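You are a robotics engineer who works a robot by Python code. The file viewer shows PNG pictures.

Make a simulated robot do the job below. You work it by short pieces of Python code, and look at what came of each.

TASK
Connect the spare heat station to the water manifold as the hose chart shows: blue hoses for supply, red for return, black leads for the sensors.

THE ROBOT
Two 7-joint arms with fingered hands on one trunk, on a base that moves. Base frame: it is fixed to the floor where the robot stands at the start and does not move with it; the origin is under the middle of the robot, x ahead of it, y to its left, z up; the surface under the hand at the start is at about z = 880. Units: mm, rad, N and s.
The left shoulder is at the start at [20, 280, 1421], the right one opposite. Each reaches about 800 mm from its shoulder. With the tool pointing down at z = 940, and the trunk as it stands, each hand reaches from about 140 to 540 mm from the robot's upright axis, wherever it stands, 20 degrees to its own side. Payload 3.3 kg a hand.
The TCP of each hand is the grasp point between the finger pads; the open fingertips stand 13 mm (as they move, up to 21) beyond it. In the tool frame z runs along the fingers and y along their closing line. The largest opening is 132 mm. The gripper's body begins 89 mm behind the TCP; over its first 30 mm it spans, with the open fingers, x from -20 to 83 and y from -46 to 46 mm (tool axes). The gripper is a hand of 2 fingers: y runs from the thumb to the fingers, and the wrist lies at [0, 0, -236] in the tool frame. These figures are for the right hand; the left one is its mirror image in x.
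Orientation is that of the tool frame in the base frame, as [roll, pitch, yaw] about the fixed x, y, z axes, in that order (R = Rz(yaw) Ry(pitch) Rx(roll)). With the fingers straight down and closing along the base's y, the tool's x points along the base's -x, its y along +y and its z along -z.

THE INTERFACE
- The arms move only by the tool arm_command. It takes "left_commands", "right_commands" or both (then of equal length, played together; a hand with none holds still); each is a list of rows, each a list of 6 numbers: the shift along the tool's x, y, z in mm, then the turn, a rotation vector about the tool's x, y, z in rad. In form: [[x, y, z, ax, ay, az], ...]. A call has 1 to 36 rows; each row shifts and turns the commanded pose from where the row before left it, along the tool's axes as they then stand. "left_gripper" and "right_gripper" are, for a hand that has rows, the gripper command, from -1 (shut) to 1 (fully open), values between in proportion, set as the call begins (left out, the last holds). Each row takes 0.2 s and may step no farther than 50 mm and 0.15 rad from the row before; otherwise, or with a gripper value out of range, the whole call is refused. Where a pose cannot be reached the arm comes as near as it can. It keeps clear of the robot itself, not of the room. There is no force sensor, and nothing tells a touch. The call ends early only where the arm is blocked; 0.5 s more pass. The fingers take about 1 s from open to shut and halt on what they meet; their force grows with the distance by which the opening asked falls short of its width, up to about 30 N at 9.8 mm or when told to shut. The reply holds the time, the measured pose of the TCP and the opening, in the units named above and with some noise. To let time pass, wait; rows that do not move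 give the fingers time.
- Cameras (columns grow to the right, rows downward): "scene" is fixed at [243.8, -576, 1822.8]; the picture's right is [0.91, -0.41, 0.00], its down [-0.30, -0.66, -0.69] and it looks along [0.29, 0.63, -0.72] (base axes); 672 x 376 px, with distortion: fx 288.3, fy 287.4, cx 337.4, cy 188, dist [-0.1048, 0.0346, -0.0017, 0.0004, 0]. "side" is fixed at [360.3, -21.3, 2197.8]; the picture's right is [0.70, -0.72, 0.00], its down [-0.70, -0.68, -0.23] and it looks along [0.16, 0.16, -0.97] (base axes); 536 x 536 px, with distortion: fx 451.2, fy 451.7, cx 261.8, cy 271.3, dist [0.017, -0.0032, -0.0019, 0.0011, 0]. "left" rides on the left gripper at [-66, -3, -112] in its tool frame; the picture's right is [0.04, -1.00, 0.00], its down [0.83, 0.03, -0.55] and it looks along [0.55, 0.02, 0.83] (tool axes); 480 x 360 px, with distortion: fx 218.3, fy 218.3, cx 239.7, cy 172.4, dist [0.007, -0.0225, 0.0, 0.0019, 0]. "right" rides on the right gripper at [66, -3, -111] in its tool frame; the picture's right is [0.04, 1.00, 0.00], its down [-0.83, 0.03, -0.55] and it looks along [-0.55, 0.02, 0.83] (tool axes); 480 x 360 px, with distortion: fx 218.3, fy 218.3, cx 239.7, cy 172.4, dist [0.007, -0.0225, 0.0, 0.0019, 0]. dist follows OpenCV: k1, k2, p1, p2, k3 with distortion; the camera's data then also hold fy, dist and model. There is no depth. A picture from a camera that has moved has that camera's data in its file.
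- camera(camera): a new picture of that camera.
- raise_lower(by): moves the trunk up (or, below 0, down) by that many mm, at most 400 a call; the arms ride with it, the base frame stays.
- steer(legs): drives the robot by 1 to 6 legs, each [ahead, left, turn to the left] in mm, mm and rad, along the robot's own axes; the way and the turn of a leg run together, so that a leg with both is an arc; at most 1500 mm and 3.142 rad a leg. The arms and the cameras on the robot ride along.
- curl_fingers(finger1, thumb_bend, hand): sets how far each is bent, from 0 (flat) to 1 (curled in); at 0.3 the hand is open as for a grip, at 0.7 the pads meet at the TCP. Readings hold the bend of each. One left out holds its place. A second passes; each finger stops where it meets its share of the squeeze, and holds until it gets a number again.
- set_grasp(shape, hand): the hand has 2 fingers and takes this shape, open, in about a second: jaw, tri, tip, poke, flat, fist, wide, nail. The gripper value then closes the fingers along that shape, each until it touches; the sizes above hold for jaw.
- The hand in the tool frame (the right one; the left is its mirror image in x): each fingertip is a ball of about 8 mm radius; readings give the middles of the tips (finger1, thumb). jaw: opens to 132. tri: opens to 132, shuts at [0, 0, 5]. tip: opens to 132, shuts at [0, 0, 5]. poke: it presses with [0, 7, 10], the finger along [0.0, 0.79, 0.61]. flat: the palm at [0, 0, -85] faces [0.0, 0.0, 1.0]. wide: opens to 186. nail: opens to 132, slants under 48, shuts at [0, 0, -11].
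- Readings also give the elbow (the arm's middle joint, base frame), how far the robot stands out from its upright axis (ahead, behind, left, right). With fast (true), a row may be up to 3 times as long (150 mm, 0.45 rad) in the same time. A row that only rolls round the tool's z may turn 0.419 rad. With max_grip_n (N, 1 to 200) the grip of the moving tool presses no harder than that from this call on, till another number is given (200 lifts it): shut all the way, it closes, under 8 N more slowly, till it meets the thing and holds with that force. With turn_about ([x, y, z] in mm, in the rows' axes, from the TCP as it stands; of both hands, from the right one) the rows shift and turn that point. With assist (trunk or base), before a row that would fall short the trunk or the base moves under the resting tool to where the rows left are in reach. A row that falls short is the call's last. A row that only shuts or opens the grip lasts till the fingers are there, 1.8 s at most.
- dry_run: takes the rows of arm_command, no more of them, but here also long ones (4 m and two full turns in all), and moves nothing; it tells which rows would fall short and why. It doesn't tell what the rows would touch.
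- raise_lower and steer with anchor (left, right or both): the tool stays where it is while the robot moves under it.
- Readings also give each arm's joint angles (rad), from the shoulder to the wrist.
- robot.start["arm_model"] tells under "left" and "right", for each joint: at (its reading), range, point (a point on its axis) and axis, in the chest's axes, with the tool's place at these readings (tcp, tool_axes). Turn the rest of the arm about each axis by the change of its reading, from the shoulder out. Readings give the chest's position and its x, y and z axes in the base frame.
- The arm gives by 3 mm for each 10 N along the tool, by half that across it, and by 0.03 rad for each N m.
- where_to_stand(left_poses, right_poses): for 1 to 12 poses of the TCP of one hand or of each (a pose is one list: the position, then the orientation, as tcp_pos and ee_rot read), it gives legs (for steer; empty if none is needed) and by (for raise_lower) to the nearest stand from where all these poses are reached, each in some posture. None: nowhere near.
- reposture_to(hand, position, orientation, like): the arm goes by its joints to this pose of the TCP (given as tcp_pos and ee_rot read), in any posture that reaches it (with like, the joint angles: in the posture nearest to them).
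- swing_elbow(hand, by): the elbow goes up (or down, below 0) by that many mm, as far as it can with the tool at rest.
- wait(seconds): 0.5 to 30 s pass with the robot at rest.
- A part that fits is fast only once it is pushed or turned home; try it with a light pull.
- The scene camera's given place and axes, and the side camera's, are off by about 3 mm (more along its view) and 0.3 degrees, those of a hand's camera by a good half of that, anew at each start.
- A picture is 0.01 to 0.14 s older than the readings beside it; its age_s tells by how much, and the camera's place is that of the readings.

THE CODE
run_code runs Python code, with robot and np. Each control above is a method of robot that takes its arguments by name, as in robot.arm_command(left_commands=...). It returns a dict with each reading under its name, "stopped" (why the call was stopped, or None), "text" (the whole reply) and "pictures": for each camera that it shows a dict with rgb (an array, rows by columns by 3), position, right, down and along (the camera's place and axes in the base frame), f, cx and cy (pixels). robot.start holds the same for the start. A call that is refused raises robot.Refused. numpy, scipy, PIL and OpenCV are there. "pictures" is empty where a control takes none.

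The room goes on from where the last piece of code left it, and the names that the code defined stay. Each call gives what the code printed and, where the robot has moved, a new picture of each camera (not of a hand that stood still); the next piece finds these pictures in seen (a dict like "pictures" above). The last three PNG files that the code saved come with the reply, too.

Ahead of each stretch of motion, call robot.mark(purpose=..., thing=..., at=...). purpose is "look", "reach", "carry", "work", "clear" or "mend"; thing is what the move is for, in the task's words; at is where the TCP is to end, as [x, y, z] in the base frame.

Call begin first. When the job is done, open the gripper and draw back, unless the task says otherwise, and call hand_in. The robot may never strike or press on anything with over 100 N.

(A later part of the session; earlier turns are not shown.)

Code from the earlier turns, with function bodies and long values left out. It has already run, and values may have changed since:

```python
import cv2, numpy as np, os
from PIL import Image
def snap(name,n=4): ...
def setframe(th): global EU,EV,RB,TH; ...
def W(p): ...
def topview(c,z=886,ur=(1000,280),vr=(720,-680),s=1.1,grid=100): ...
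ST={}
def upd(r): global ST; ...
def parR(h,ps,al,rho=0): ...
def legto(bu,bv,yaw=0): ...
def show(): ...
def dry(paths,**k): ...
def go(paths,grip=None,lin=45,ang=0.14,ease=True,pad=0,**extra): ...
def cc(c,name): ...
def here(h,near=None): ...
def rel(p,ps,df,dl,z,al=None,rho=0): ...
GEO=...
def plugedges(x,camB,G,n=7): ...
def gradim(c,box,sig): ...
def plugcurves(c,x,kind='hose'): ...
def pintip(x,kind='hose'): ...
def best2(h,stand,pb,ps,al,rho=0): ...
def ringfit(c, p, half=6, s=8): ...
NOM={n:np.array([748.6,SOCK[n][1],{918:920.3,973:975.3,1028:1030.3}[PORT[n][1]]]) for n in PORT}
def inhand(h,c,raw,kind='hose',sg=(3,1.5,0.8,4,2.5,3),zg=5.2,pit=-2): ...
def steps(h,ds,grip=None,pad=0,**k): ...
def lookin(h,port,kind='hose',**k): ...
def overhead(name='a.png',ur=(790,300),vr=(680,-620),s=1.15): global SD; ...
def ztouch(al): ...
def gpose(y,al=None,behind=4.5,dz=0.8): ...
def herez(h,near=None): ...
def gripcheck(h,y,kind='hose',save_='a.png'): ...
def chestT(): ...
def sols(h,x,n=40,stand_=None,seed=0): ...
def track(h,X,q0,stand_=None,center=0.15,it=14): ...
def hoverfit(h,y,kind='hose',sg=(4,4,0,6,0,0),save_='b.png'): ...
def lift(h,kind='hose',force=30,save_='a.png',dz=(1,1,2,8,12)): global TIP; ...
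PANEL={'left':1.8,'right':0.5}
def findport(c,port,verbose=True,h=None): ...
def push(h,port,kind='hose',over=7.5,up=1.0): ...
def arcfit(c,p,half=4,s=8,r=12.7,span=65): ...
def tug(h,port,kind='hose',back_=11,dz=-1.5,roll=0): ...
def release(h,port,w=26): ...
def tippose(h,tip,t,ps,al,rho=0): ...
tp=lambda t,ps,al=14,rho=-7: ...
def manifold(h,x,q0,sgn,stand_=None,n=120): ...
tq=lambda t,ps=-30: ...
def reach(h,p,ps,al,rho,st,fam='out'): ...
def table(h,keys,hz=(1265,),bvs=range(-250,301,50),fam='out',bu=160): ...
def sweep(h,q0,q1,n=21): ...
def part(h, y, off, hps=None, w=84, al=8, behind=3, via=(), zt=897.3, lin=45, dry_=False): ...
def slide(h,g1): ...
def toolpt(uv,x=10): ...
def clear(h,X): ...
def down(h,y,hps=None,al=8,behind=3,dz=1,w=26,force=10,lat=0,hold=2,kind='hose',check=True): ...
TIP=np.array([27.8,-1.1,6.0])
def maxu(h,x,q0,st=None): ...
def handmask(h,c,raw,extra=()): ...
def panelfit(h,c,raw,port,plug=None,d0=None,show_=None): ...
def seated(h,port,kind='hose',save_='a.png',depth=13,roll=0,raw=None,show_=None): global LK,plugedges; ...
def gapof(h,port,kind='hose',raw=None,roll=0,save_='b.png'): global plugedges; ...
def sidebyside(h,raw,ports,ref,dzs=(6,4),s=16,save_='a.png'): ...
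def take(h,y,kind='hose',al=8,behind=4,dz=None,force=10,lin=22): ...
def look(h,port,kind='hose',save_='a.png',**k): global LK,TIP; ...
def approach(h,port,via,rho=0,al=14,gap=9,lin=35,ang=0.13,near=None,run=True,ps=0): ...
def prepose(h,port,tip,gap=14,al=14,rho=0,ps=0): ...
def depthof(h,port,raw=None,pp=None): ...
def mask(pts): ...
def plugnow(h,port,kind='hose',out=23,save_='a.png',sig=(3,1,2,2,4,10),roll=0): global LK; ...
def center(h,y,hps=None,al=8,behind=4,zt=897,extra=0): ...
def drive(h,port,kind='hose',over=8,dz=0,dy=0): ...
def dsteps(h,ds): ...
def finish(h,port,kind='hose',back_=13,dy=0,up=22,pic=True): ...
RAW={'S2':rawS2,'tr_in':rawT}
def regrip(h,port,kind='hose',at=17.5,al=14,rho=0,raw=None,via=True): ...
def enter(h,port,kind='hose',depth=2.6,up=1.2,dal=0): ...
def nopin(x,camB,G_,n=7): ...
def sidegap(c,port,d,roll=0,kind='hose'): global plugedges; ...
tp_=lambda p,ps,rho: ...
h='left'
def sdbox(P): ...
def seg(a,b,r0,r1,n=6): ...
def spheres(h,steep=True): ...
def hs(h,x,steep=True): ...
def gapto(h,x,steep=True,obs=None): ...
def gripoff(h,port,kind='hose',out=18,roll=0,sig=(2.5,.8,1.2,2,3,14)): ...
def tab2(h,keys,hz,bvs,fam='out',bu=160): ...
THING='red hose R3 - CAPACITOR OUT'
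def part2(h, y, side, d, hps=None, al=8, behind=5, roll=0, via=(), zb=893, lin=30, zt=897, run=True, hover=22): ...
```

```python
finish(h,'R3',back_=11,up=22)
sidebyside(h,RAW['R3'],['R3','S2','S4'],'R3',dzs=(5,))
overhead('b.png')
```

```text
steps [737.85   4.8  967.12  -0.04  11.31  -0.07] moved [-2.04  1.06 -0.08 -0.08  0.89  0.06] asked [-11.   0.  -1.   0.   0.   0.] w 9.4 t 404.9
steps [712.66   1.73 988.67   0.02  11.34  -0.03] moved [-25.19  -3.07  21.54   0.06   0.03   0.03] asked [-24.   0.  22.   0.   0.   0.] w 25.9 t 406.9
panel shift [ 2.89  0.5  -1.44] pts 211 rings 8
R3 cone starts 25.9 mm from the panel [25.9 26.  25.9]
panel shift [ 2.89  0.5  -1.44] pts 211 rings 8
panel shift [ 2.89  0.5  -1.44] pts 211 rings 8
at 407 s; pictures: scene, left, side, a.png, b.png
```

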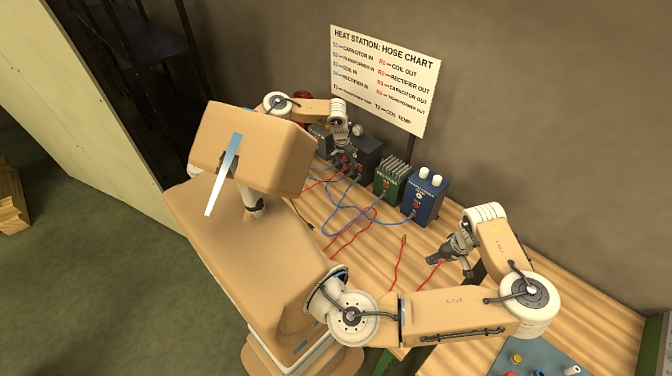

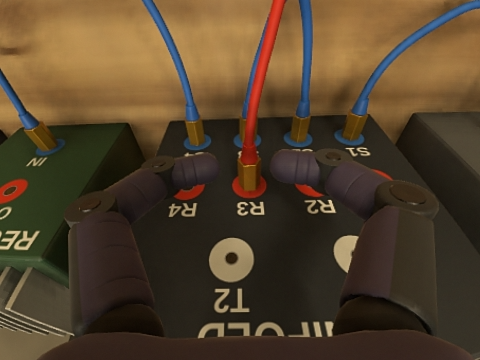

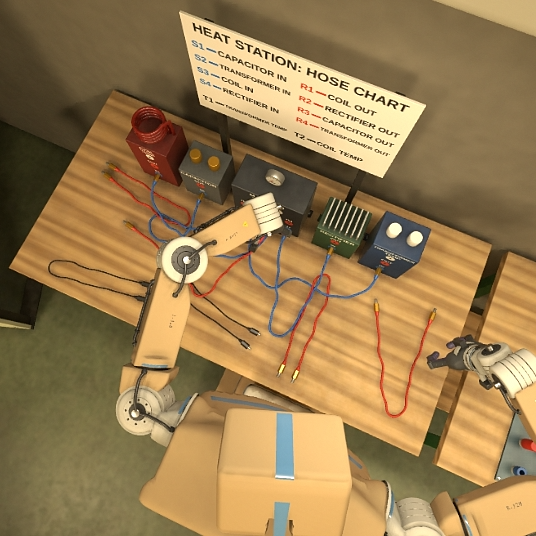

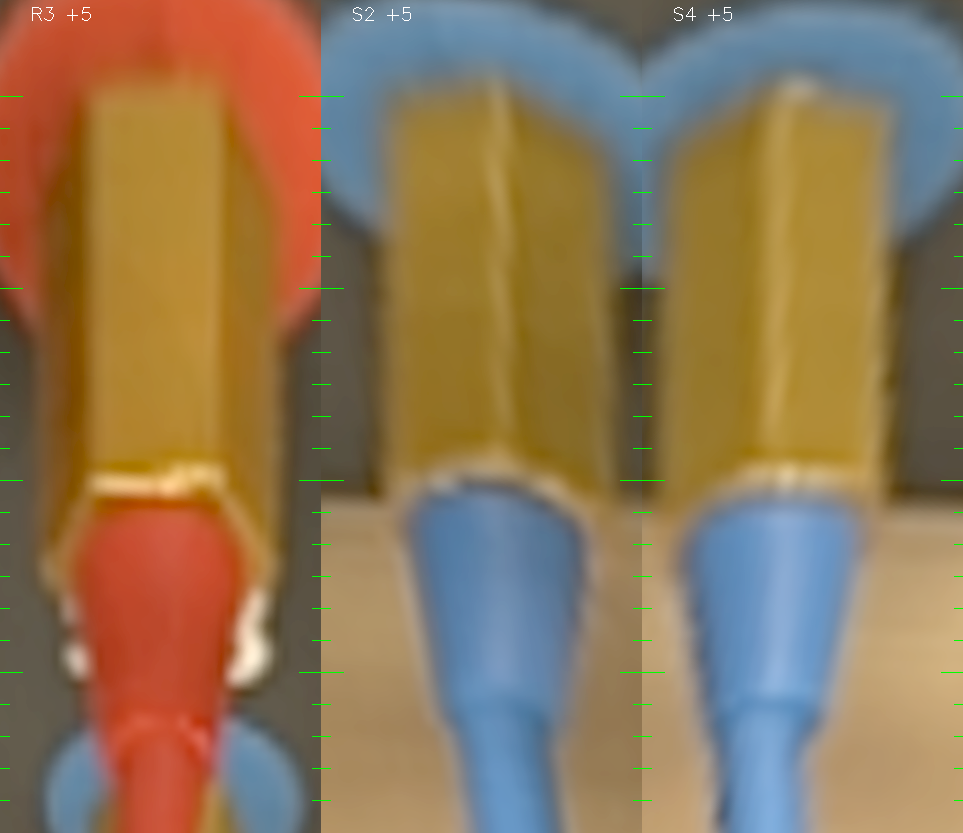

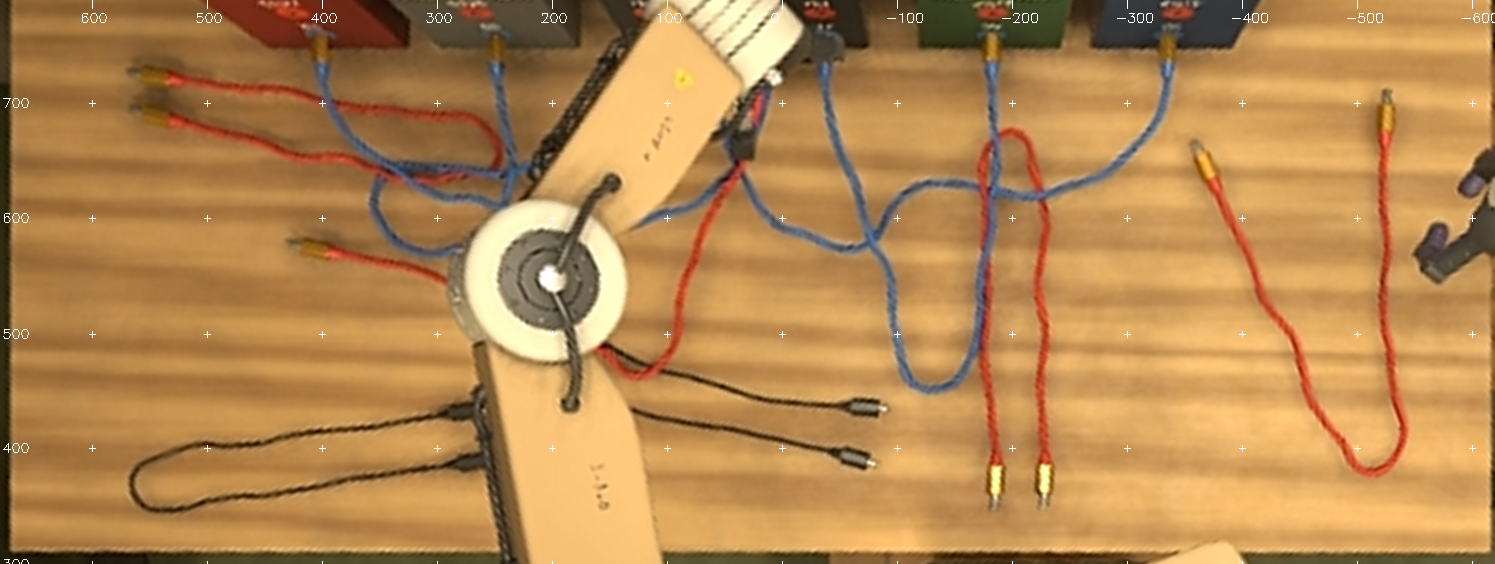

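```python
x0=here(h);hov=np.r_[574,208,945,82,8,0]
path=[x0,np.r_[680,30,1005,10,11,0],np.r_[615,130,985,48,9,0],hov]
r=dry({h:path},lin=45)
if 'every row' in r['text']:
    robot.mark(purpose='reach',thing=THING,at=W([576,404,878]).tolist())
    go({h:path},lin=45)
    upd(robot.steer(legs=[legto(160,-40)]));show()
    yN=hoverfit(h,[576,406,886.8,82,0,0],sg=(6,8,0,8,0,0),save_='a.png')
```

```text
12 rows: every row is in reach
left fingertips at the last pose, as now bent (base frame): [[485.0, 395.0, 957.0], [443.0, 386.0, 957.0]]
left 12 rows -> [570.69 206.98 946.4   81.82   8.08   0.32] err [-3.31 -1.02  1.4  -0.18  0.08  0.32] w 25.9 q [ 1.81  0.86 -2.07  1.54 -1.32  0.04  2.08]
t 412.4 stand [160.19 -41.8    0.13] chest [167.9, 19.7, 1274.6]
left [569.25 404.4  945.1   81.58   7.85   0.26] w 25.9 q [ 1.81  0.86 -2.07  1.54 -1.32  0.04  2.09] tips [[0.1, 20.5, -11.4], [0.0, -22.1, -11.2]]
right [ 574.39 -337.23 1015.9    55.32   11.97    0.2 ] w 26.2 q [ 1.92  0.86 -1.9   1.83 -1.23  0.19  0.02] tips [[-0.6, 21.2, -9.9], [0.5, -21.3, -11.7]]
fit [575.24 405.55 886.8   78.15   0.     0.  ] score -0.678 next [ 0.01 -0.01  0.    0.03  0.    0.  ] -0.678
at 412 s; pictures: scene, right, left, side, a.png
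```

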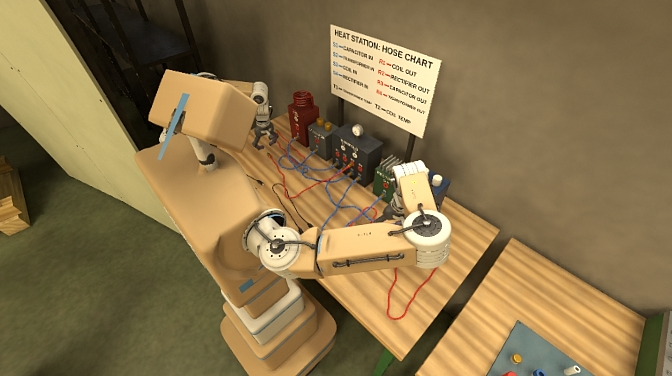

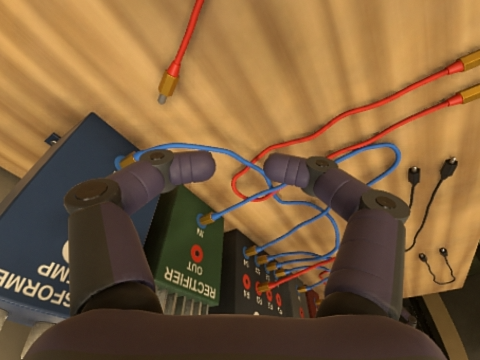

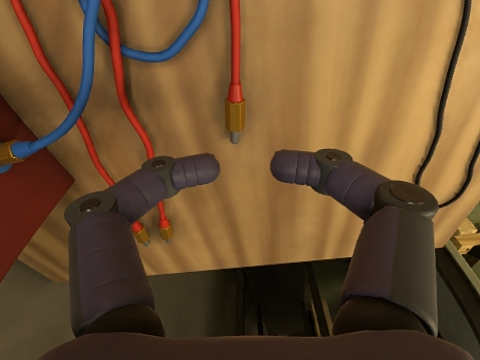

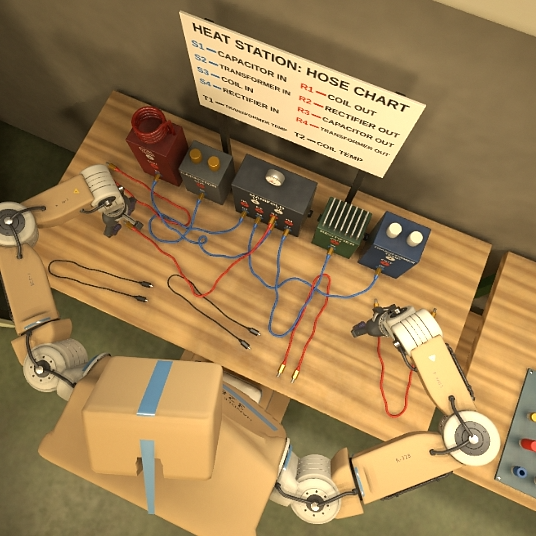

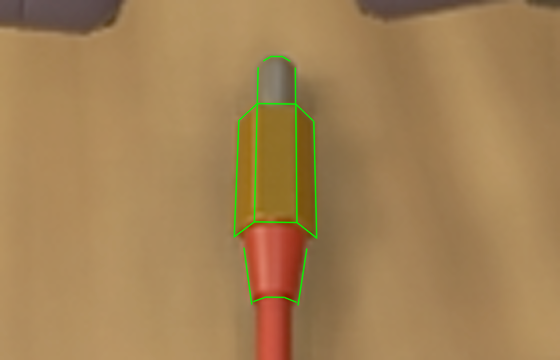

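```python
take(h,yN,behind=5,dz=0.5)
robot.mark(purpose='carry',thing=THING,at=W([715,237,965]).tolist())
lift(h,'hose');print(TIP)
```

```text
left 5 rows -> [574.78 400.89 879.1   78.45   7.73   0.03] err [-0.76 -1.19  1.58  0.3  -0.27  0.03] w 25.9 q [ 1.63  0.82 -2.09  1.44 -1.15 -0.03  2.  ]
shut w 11.2 [[0.0, 12.3, -11.8], [-0.3, -13.6, -12.2]] t 416.1
steps [573.78 401.19 903.61  78.36   7.59  -0.05] moved [-0.45 -1.68 23.12 -0.05 -0.21 -0.08] asked [ 0.  0. 24.  0.  0.  0.] w 8.0 t 417.6
fit [573.49 404.56 909.35  78.65   5.65  -1.68] score -0.696 next [-0.02  0.01  0.01  0.04 -0.01  0.27] -0.696
 in hand (fwd,left,up) [3.97 0.96 5.27] yaw/pitch/roll [ 0.28 -1.95 -1.59] tip [29.95  1.09  4.38]
[[0.6, 11.3, -10.9], [-0.2, -12.7, -11.2]]
[29.95  1.09  4.38]
at 418 s; pictures: scene, left, side, a.png
```

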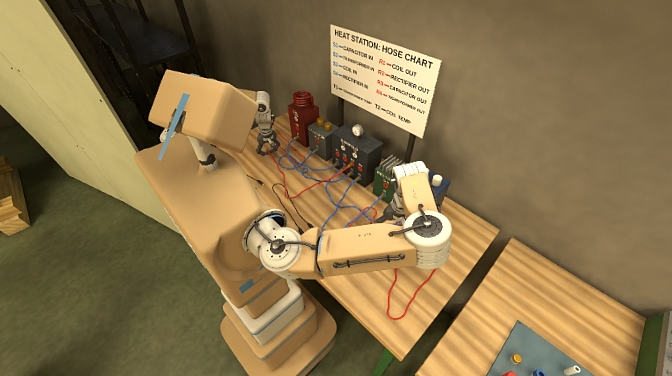

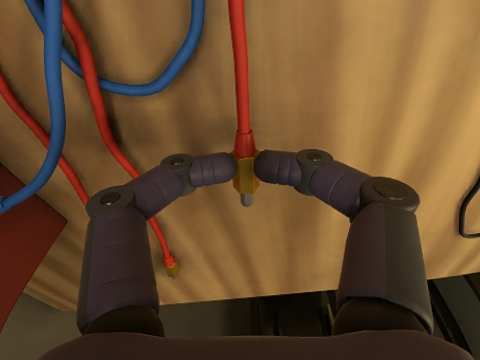

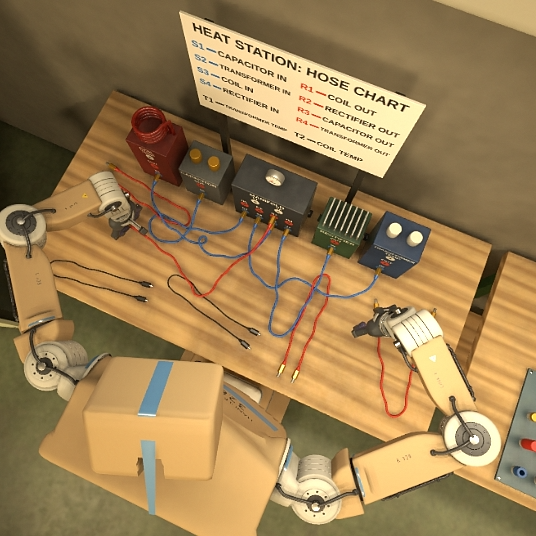

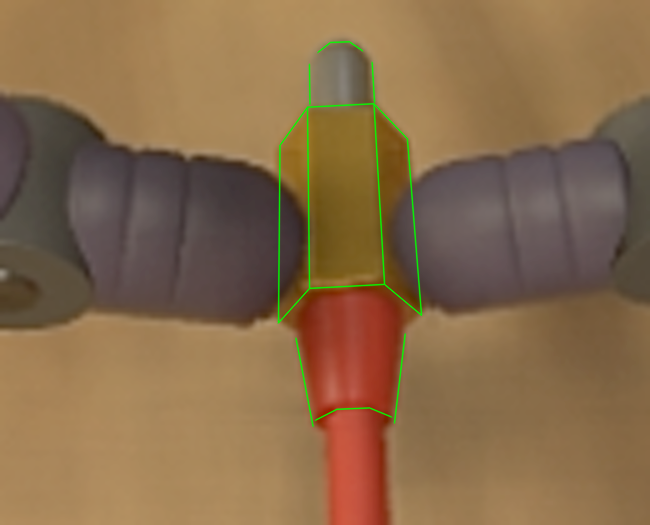

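```python
PANEL['left']=2.0
def prepose(h,port,tip,gap=14,al=14,rho=0,ps=0):
    R=RB.T@parR('left',ps,al,rho);t=R@np.array([tip[0],-np.clip(tip[1],-1.3,1.3),-6.5])
    return np.r_[NOM[port]+[PANEL[h]-gap-2,1.0 if h=='left' else .6,-1.5]-t,ps,al,rho]
via=[np.r_[590,385,950,58,9,0],np.r_[640,300,978,22,11,0]]
if approach(h,'cap_out',via,near=78,al=13,gap=5): look(h,'cap_out')
```

```text
13 rows; clearance 25; every row is in reach
left 13 rows -> [717.87 235.54 958.2   -0.18  13.24   0.42] err [ 1.99 -1.56 -2.53 -0.18  0.24  0.42] w 5.9 q [ 1.77  0.34 -2.15  1.09 -1.02  0.21  0.82]
fit [719.8  237.13 965.55  -0.16  13.7   -1.18] score -0.672 next [-0.05  0.01  0.05  0.   -0.04 -0.01] -0.672
 in hand (fwd,left,up) [3.31 0.75 6.6 ] yaw/pitch/roll [ 0.02  0.47 -1.62] tip [29.31  0.76  6.81]
panel shift [ 2.71  1.14 -1.44] pts 40 rings 2
tip->port [6.25 1.28 2.15] plug yaw/pitch [-0.16 13.7 ]
at 421 s; pictures: scene, left, side, a.png
```

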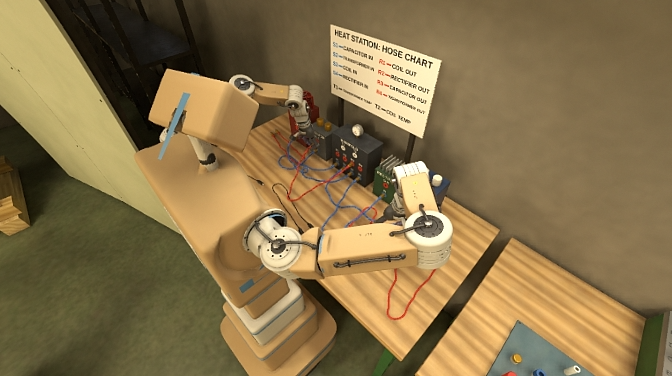

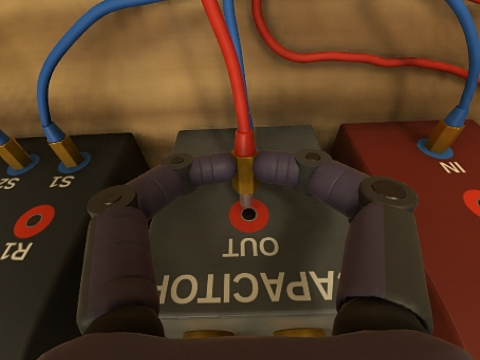

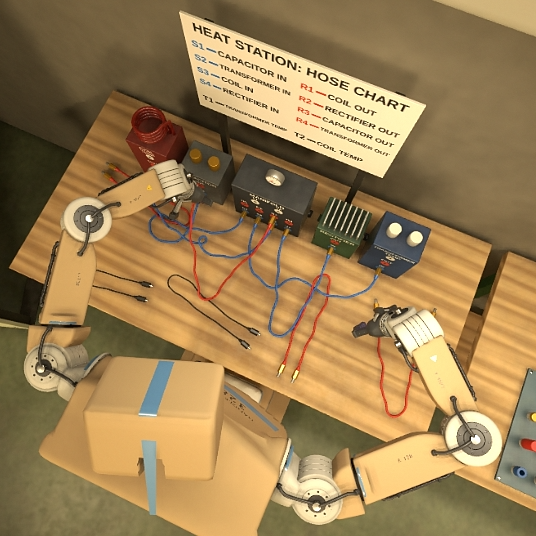

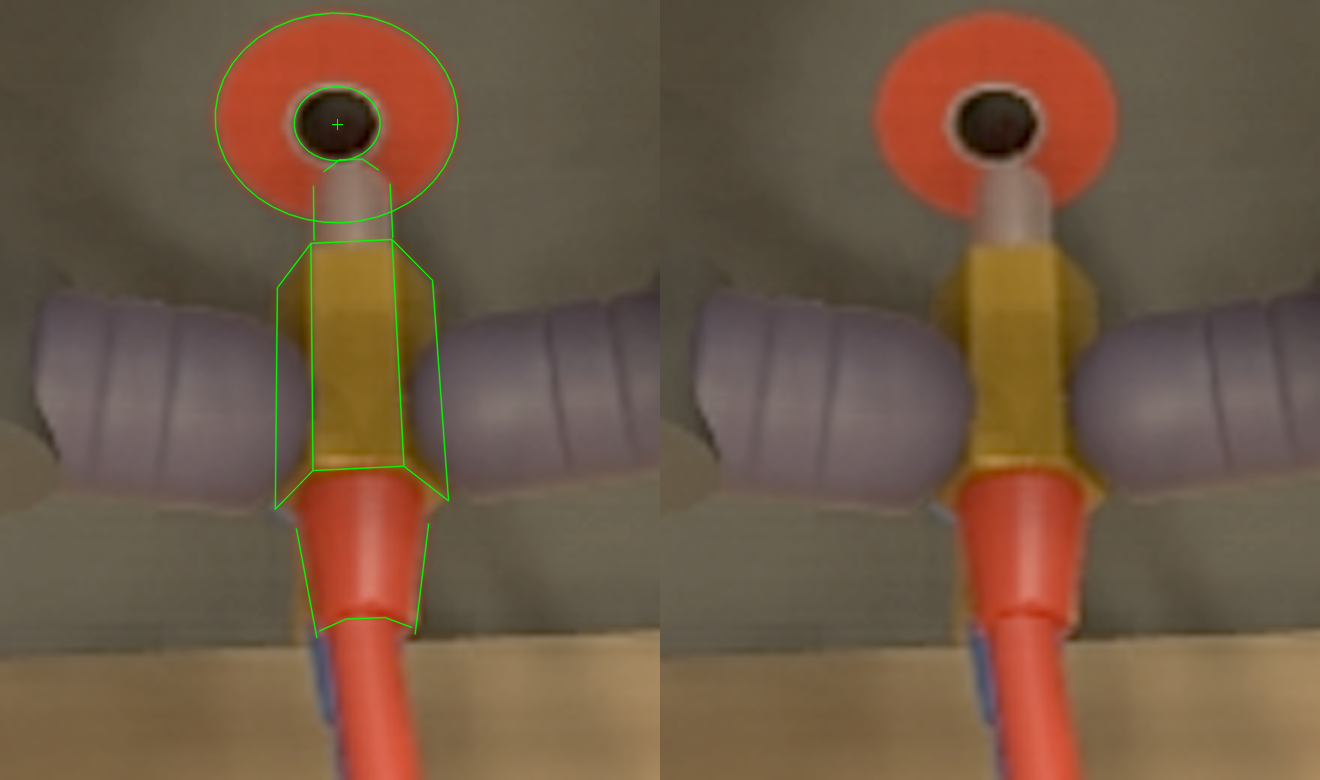

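```python
if dsteps(h,[(6,1,2),(3.6,0,0),(0,0,8,0,-2,0),(8,0,0),(10,0,0)]): y=enter(h,'cap_out',depth=3.8,up=3.0,dal=-2);print(ST['chest position'])
```

```text
every row is in reach
steps [725.35 239.44 968.42  -0.18  10.46   0.4 ] moved [ 7.27  3.   10.06 -0.11 -2.78 -0.04] asked [ 9.81  1.19 11.31  0.   -2.    0.  ] w 5.1 t 422.9
panel shift [ 2.13  3.2  -0.95] pts 30 rings 1
fit [728.44 239.96 973.33  -0.73   2.23  -2.17] score -0.679 next [ 0.02 -0.04 -0.07  0.12  0.09 -1.27] -0.679
tip-port [ 3.69 -0.77 -0.01] TCP-port [-25.38  -0.97  -5.93] w 5.1
[170.4, 17.6, 1276.8]
at 423 s; pictures: scene, left, side, a.png
```

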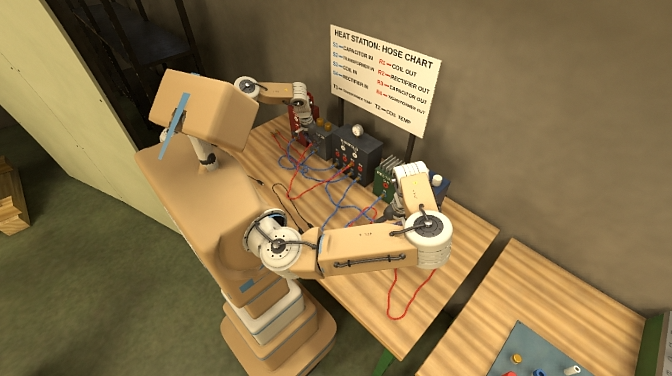

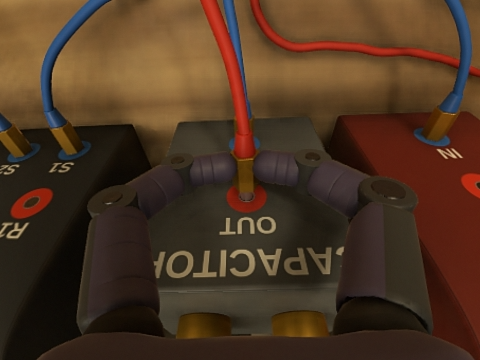

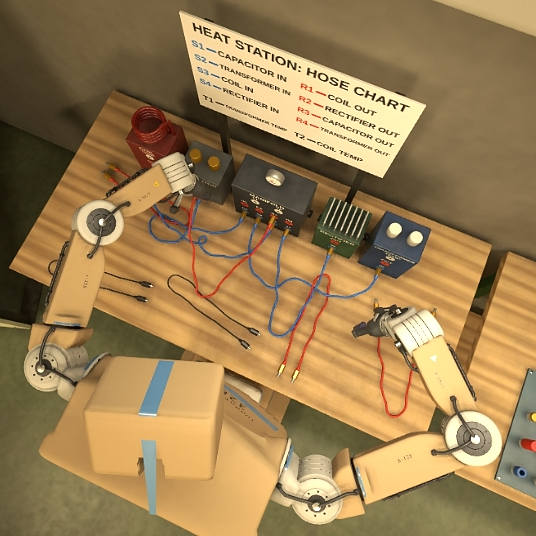

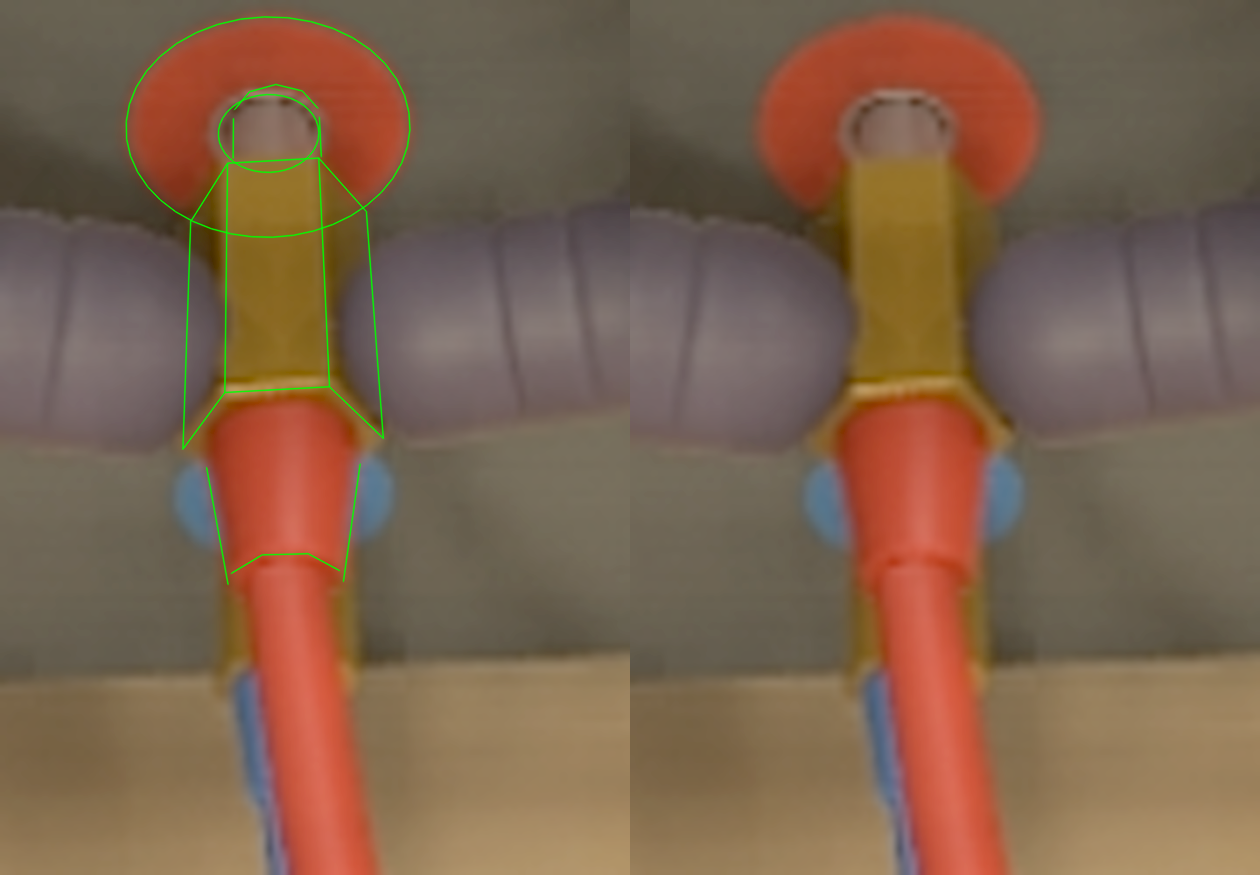

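```python
def push2(h,port,kind='hose',rise=0.9,roll=0,first=7.5,extra=2.0,lat=0):
    d0=-LK['d'][0];t0=LK['pp'][0]-here(h)[0];Lp=GEO[kind]['Lp'];arm=GEO[kind]['Lb']/2
    steps(h,[(first/3,lat*.55,rise*.55),(first/3,lat*.3,rise*.3),(first/3,lat*.15,rise*.15)],max_grip_n=30)
    y=gripoff(h,port,kind,out=arm+Lp-d0-first+3.5,roll=roll,sig=(2.5,1,1,2,2.5,6));d1=-LK['d'][0];adv=t0-(LK['pp'][0]-here(h)[0])
    print('hand advanced %.1f, plug %.1f, chest'%(adv,d1-d0),ST['chest position'])
    if adv>first*0.36 and d1-d0>first*0.36:
        tot=Lp-d1+extra;n=max(1,int(np.ceil(tot/2.6)))
        steps(h,[(tot/n,0,0)]*n,max_grip_n=30);y=gripoff(h,port,kind,out=arm+1.5,roll=roll,sig=(2.5,.6,.6,1.5,1.5,8))
        if kind=='hose': depthof(h,port,pp=LK['pp'])
        print(ST['chest position'],ST[h+'_joint angles']);return True
    return False
push2(h,'cap_out',rise=0.8)
```

```text
steps [729.73 237.73 967.96  -0.13  10.42   0.43] moved [ 4.38 -1.7  -0.46  0.05 -0.04  0.03] asked [7.5 0.  0.8 0.  0.  0. ] w 5.1 t 424.0
panel shift [ 1.95  1.59 -1.27] pts 26 rings 1
fit [731.61 238.72 972.78   0.99  -0.99   1.08] score -0.601 next [-0.03 -0.04 -0.01  0.08 -0.08 -1.  ] -0.601
tip-port [ 7.06  0.37 -1.7 ] TCP-port [-20.82  -1.06  -6.07] w 5.1
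axis passes the hand at (fwd,left,up) [-0.    0.97  4.94] -2.8 from the body centre
hand advanced 4.6, plug 3.4, chest [168.5, 18.6, 1276.0]
steps [736.49 238.3  967.99  -0.16  10.16   0.33] moved [ 6.76  0.57  0.03 -0.03 -0.25 -0.1 ] asked [8.94 0.   0.   0.   0.   0.  ] w 5.3 t 425.1
panel shift [ 0.2   1.91 -0.42] pts 19 rings 1
fit [737.37 239.01 973.92   0.38   0.39  -2.31] score -0.558 next [-0.03  0.03  0.02 -0.05  0.34  0.38] -0.558
tip-port [14.57  0.08 -0.78] TCP-port [-12.3   -0.8   -6.89] w 5.3
axis passes the hand at (fwd,left,up) [0.   0.73 6.01] -1.9 from the body centre
cap_out cone starts 24.0 mm from the panel [24.3 24.  23.8]
[166.2, 16.8, 1274.9] [1.723, 0.161, -2.241, 0.681, -1.077, 0.478, 0.654]
at 425 s; pictures: scene, left, side, a.png
```

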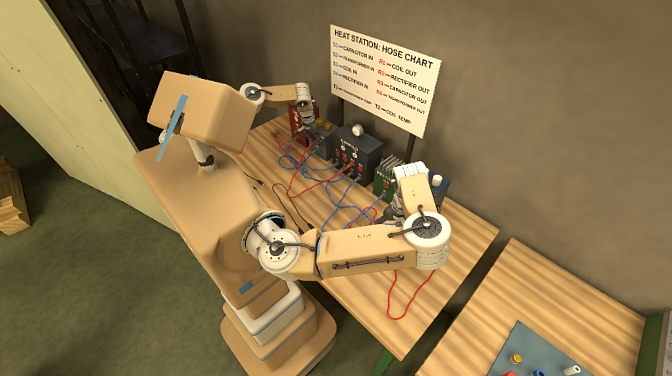

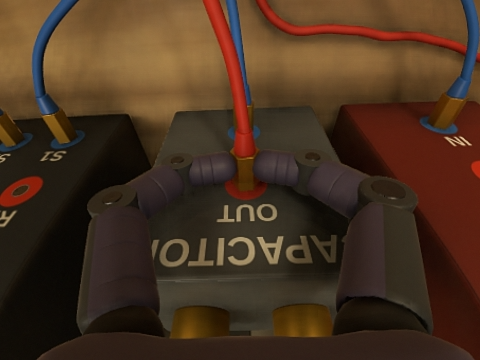

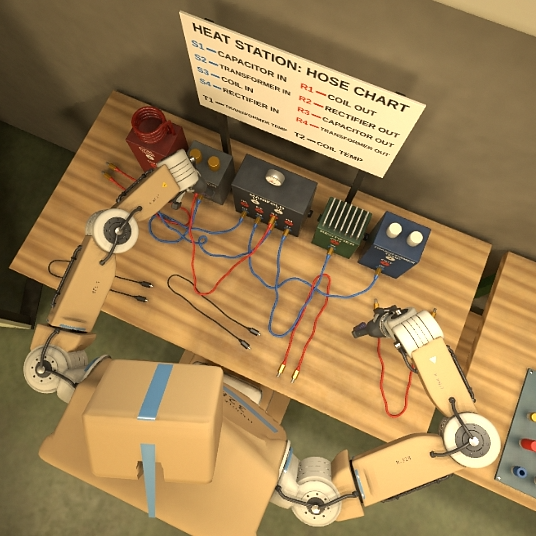

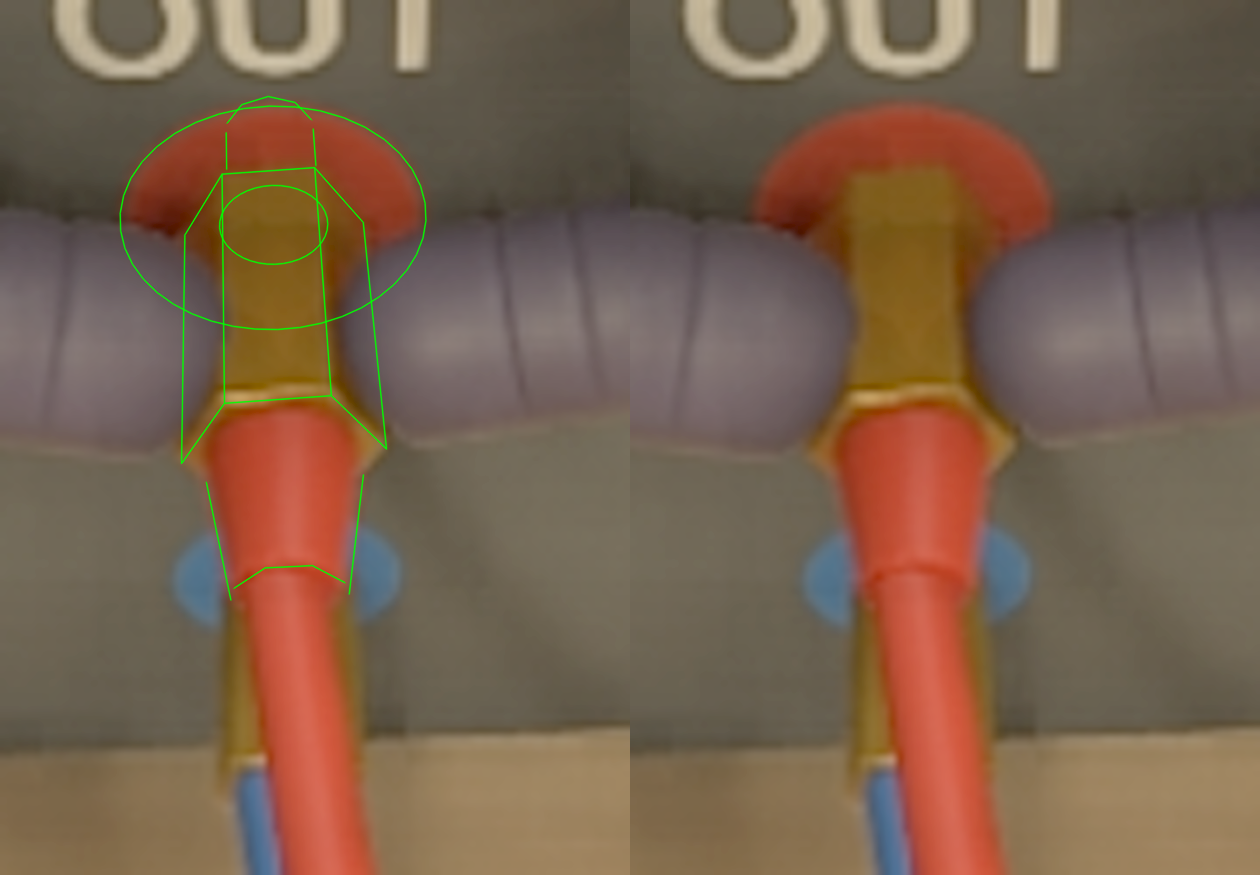

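```python
finish(h,'cap_out',back_=11,up=22)
cR=cc(snap('right',8),'right')
Image.fromarray(topview(cR,886,(720,340),(-60,-400),3,50)).save('b.png')
overhead('c.png',(760,320),(300,-600),1.7)
```

```text
steps [735.09 237.24 969.98  -0.12  11.03   0.38] moved [-1.4  -1.06  1.99  0.04  0.87  0.04] asked [-11.   0.  -1.   0.   0.   0.] w 6.2 t 426.1
steps [709.42 236.95 993.4   -0.26  11.18   0.39] moved [-25.67  -0.29  23.42  -0.14   0.15   0.01] asked [-24.   0.  22.   0.   0.   0.] w 26.0 t 428.2
panel shift [2.15 1.62 0.36] pts 33 rings 1
cap_out cone starts 24.9 mm from the panel [24.8 24.9 24.9]
panel shift [2.15 1.62 0.36] pts 33 rings 1
at 428 s; pictures: scene, left, side, a.png, b.png, c.png
```

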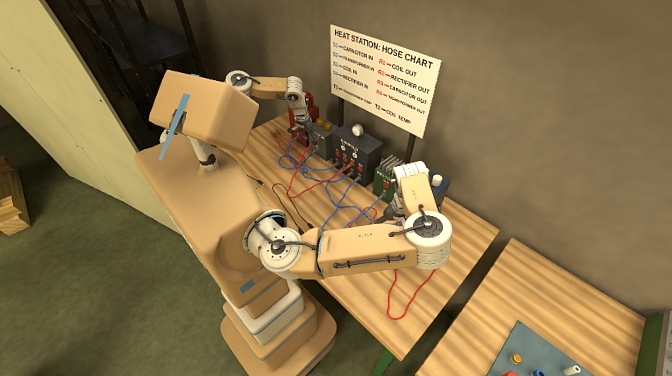

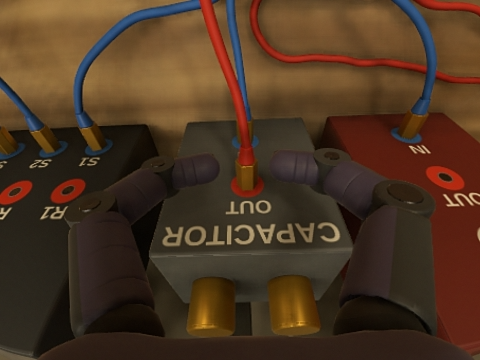

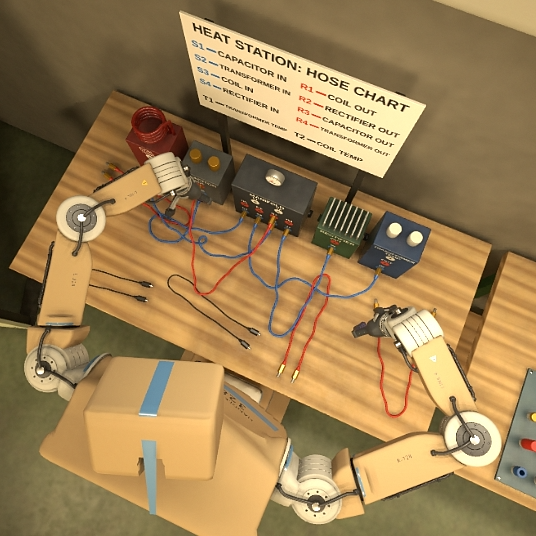

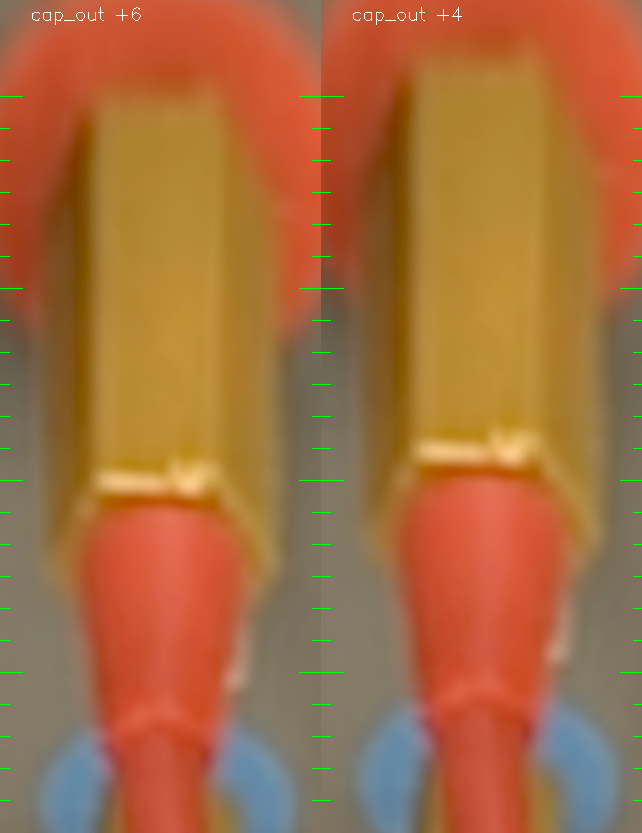

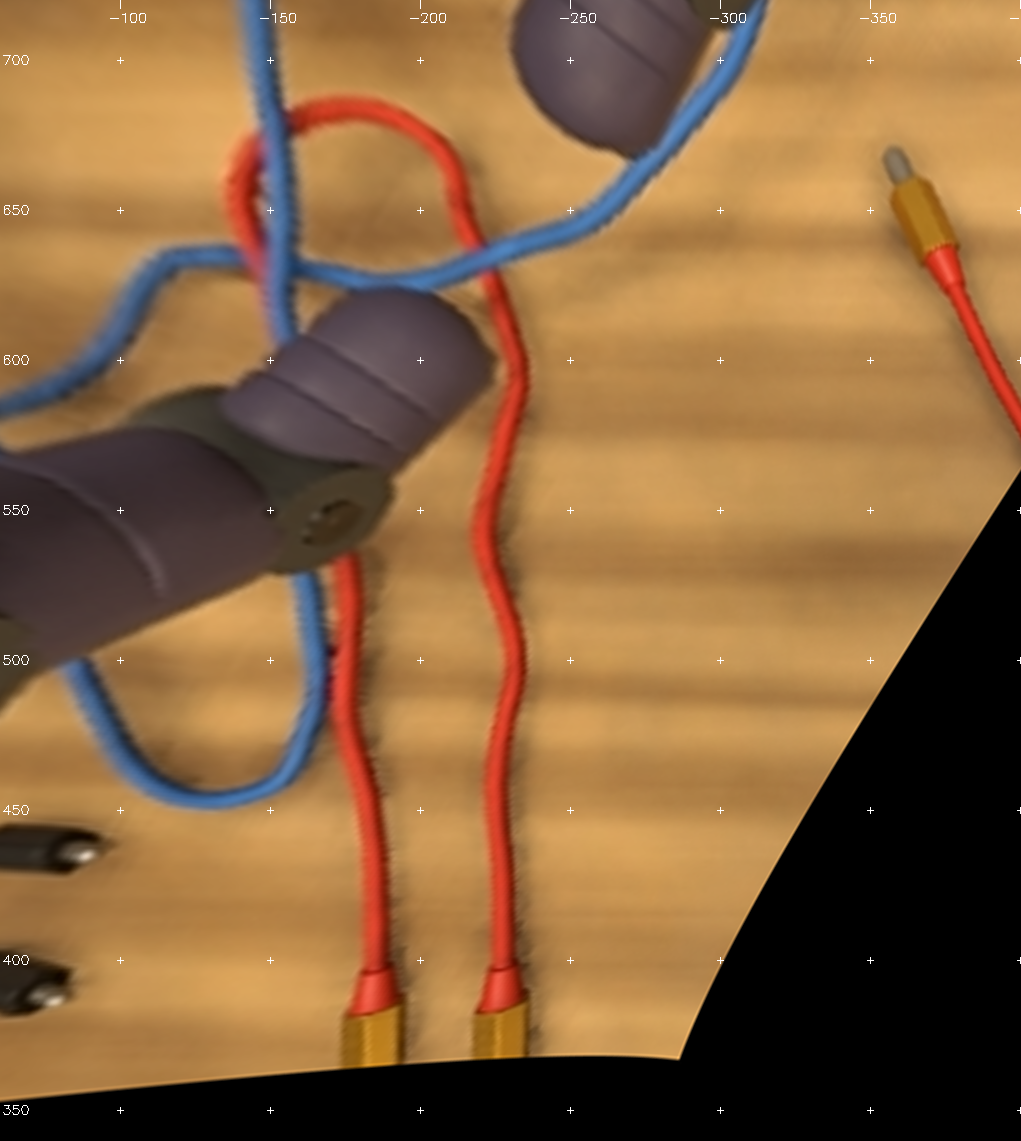

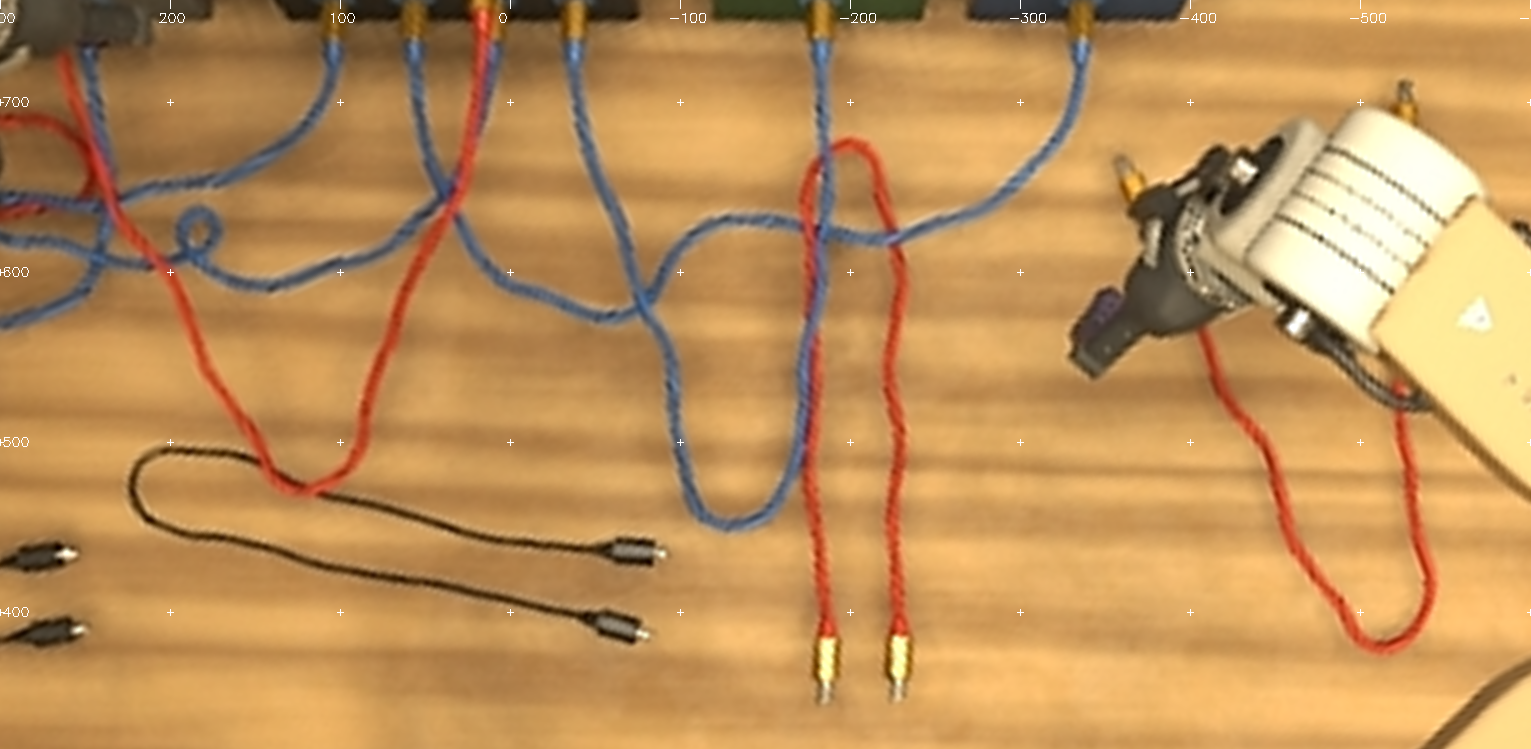

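```python
THING='red hose R4 - TRANSFORMER OUT';h='right';CURH='right'
xl=here('left');xr=here('right');hov=rel([648,-368],26,-2,0,925,8)
P={'left':[xl,np.r_[660,245,1020,25,11,0],np.r_[590,265,1035,60,10,0]],'right':[xr,np.r_[625,-365,975,36,10,0],hov]}
r=dry(P,lin=42)
if 'every row' in r['text']:
    robot.mark(purpose='reach',thing=THING,at=W([646,-369,878]).tolist())
    go(P,lin=42)
    yD=hoverfit(h,[648,-368,886.8,26,0,0],sg=(6,6,0,8,0,0),save_='a.png')
K={}
for al in(11,14): K['R4 %d'%al]=(NOM['R4']+[-6,0,-7],0,al,17);K['R2 %d'%al]=(NOM['R2']+[-6,0,-7],0,al,-17);K['rect %d'%al]=(NOM['rect_out']+[-6,0,-7],0,al,0);K['tr %d'%al]=(NOM['tr_out']+[-6,0,-7],0,al,0)
tab2('right',K,(1272,),(-100,-50,0,50,100,150,200,255))
```

```text
9 rows: every row is in reach
left fingertips at the last pose, as now bent (base frame): [[481.0, 445.0, 1045.0], [440.0, 452.0, 1045.0]]
right fingertips at the last pose, as now bent (base frame): [[717.0, -112.0, 935.0], [747.0, -141.0, 937.0]]
left 9 rows -> [ 587.75  264.95 1034.7    59.93   10.08    0.26] err [-2.25 -0.05 -0.3  -0.07  0.08  0.26] w 26.0 q [ 2.08  0.52 -2.13  1.75 -1.32  0.23  2.19]
right 9 rows -> [ 643.88 -369.37  923.9    26.3     7.74   -0.32] err [-2.32 -0.49 -1.1   0.3  -0.26 -0.32] w 26.2 q [ 1.67  0.64 -1.95  1.34 -1.13  0.1   0.26]
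fit [ 644.84 -369.29  886.8    25.56    0.      0.  ] score -0.615 next [ 0.01  0.    0.   -0.08  0.    0.  ] -0.615
right out chest 1272        -100        -50          0         50        100        150        200        255
R4 11                        -          -  0.09/0.43  0.29/0.50  0.44/0.56  0.39/0.59  0.39/0.59  0.45/0.53
R2 11                        -          -          -          -          -          -          -          -
rect 11                      -          -  0.16/0.50  0.33/0.51  0.29/0.52  0.32/0.50  0.22/0.46          -
tr 11                0.33/0.51  0.29/0.52  0.32/0.50  0.22/0.46          -          -          -          -
R4 14                        -          -  0.19/0.48  0.37/0.57  0.37/0.70  0.36/0.77  0.36/0.76  0.36/0.67
R2 14                        -          -          -          -          -          -          -          -
rect 14                      -  0.17/0.49  0.27/0.53  0.24/0.64  0.24/0.70  0.25/0.66  0.27/0.54  0.28/0.43
tr 14                0.24/0.64  0.24/0.70  0.25/0.66  0.27/0.54  0.32/0.44          -          -          -
at 431 s; pictures: scene, right, left, side, a.png
```

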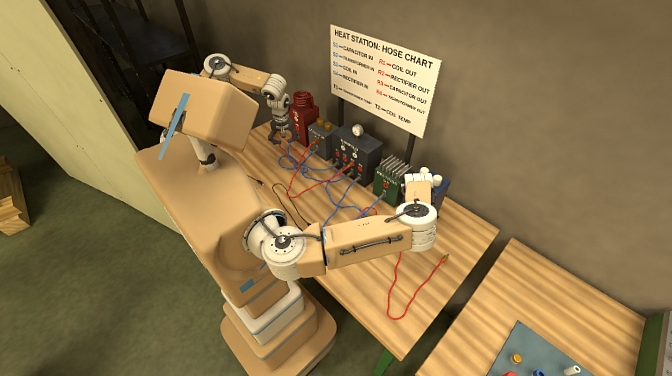

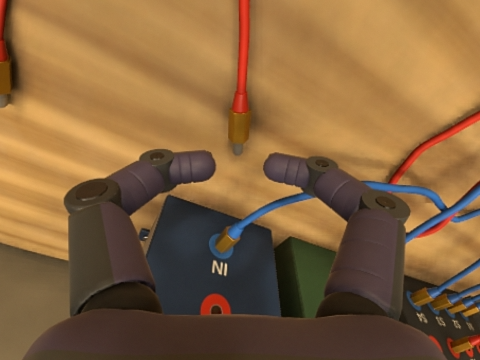

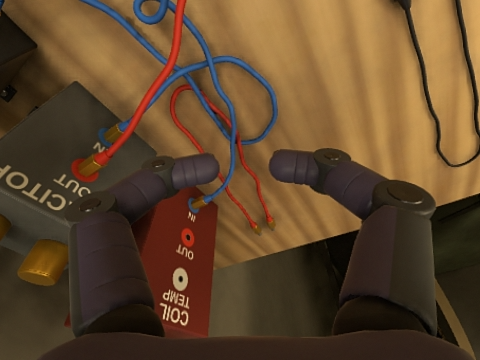

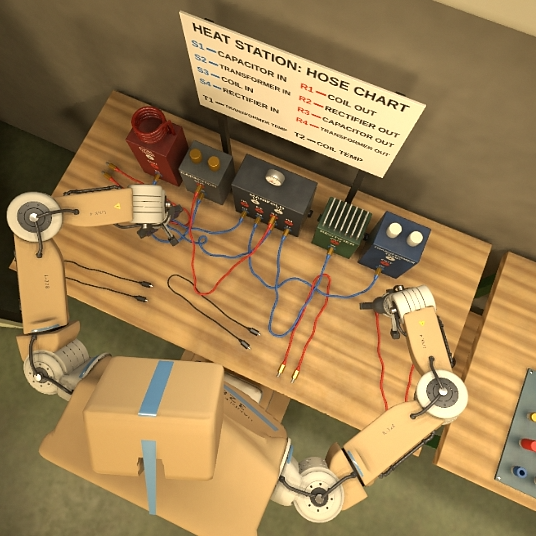

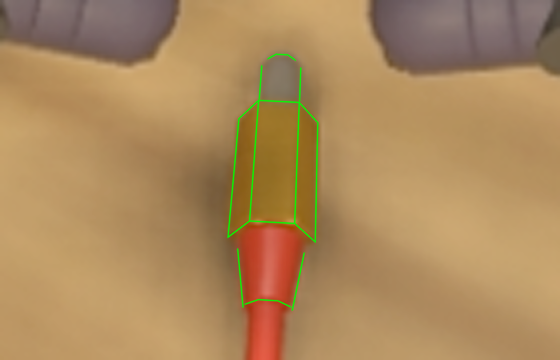

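```python
take(h,yD,behind=5,dz=0.0)
robot.mark(purpose='carry',thing=THING,at=W([715,-41,965]).tolist())
lift(h,'hose');print(TIP)
```

```text
right 4 rows -> [ 640.3  -370.72  878.5    25.75    7.68    0.26] err [-1.11 -0.9   1.48  0.19 -0.32  0.26] w 26.3 q [ 1.55  0.62 -1.97  1.27 -1.03  0.07  0.23]
shut w 10.9 [[-0.1, 11.5, -11.8], [0.1, -15.2, -12.9]] t 433.4
steps [ 642.17 -370.75  903.91   25.24    8.22    0.44] moved [ 1.2  -2.26 26.36 -0.51  0.46  0.24] asked [ 0.  0. 24.  0.  0.  0.] w 6.9 t 434.8
fit [ 646.12 -370.78  910.41   24.49    4.12   -3.24] score -0.703 next [-0.08 -0.04  0.35 -0.16 -1.83 -0.62] -0.703
 in hand (fwd,left,up) [ 4.45 -1.66  5.94] yaw/pitch/roll [-0.72 -4.09 -3.78] tip [30.39 -1.99  4.09]
[[0.2, 11.6, -11.3], [0.2, -12.8, -12.8]]
[30.39 -1.99  4.09]
at 435 s; pictures: scene, right, side, a.png
```

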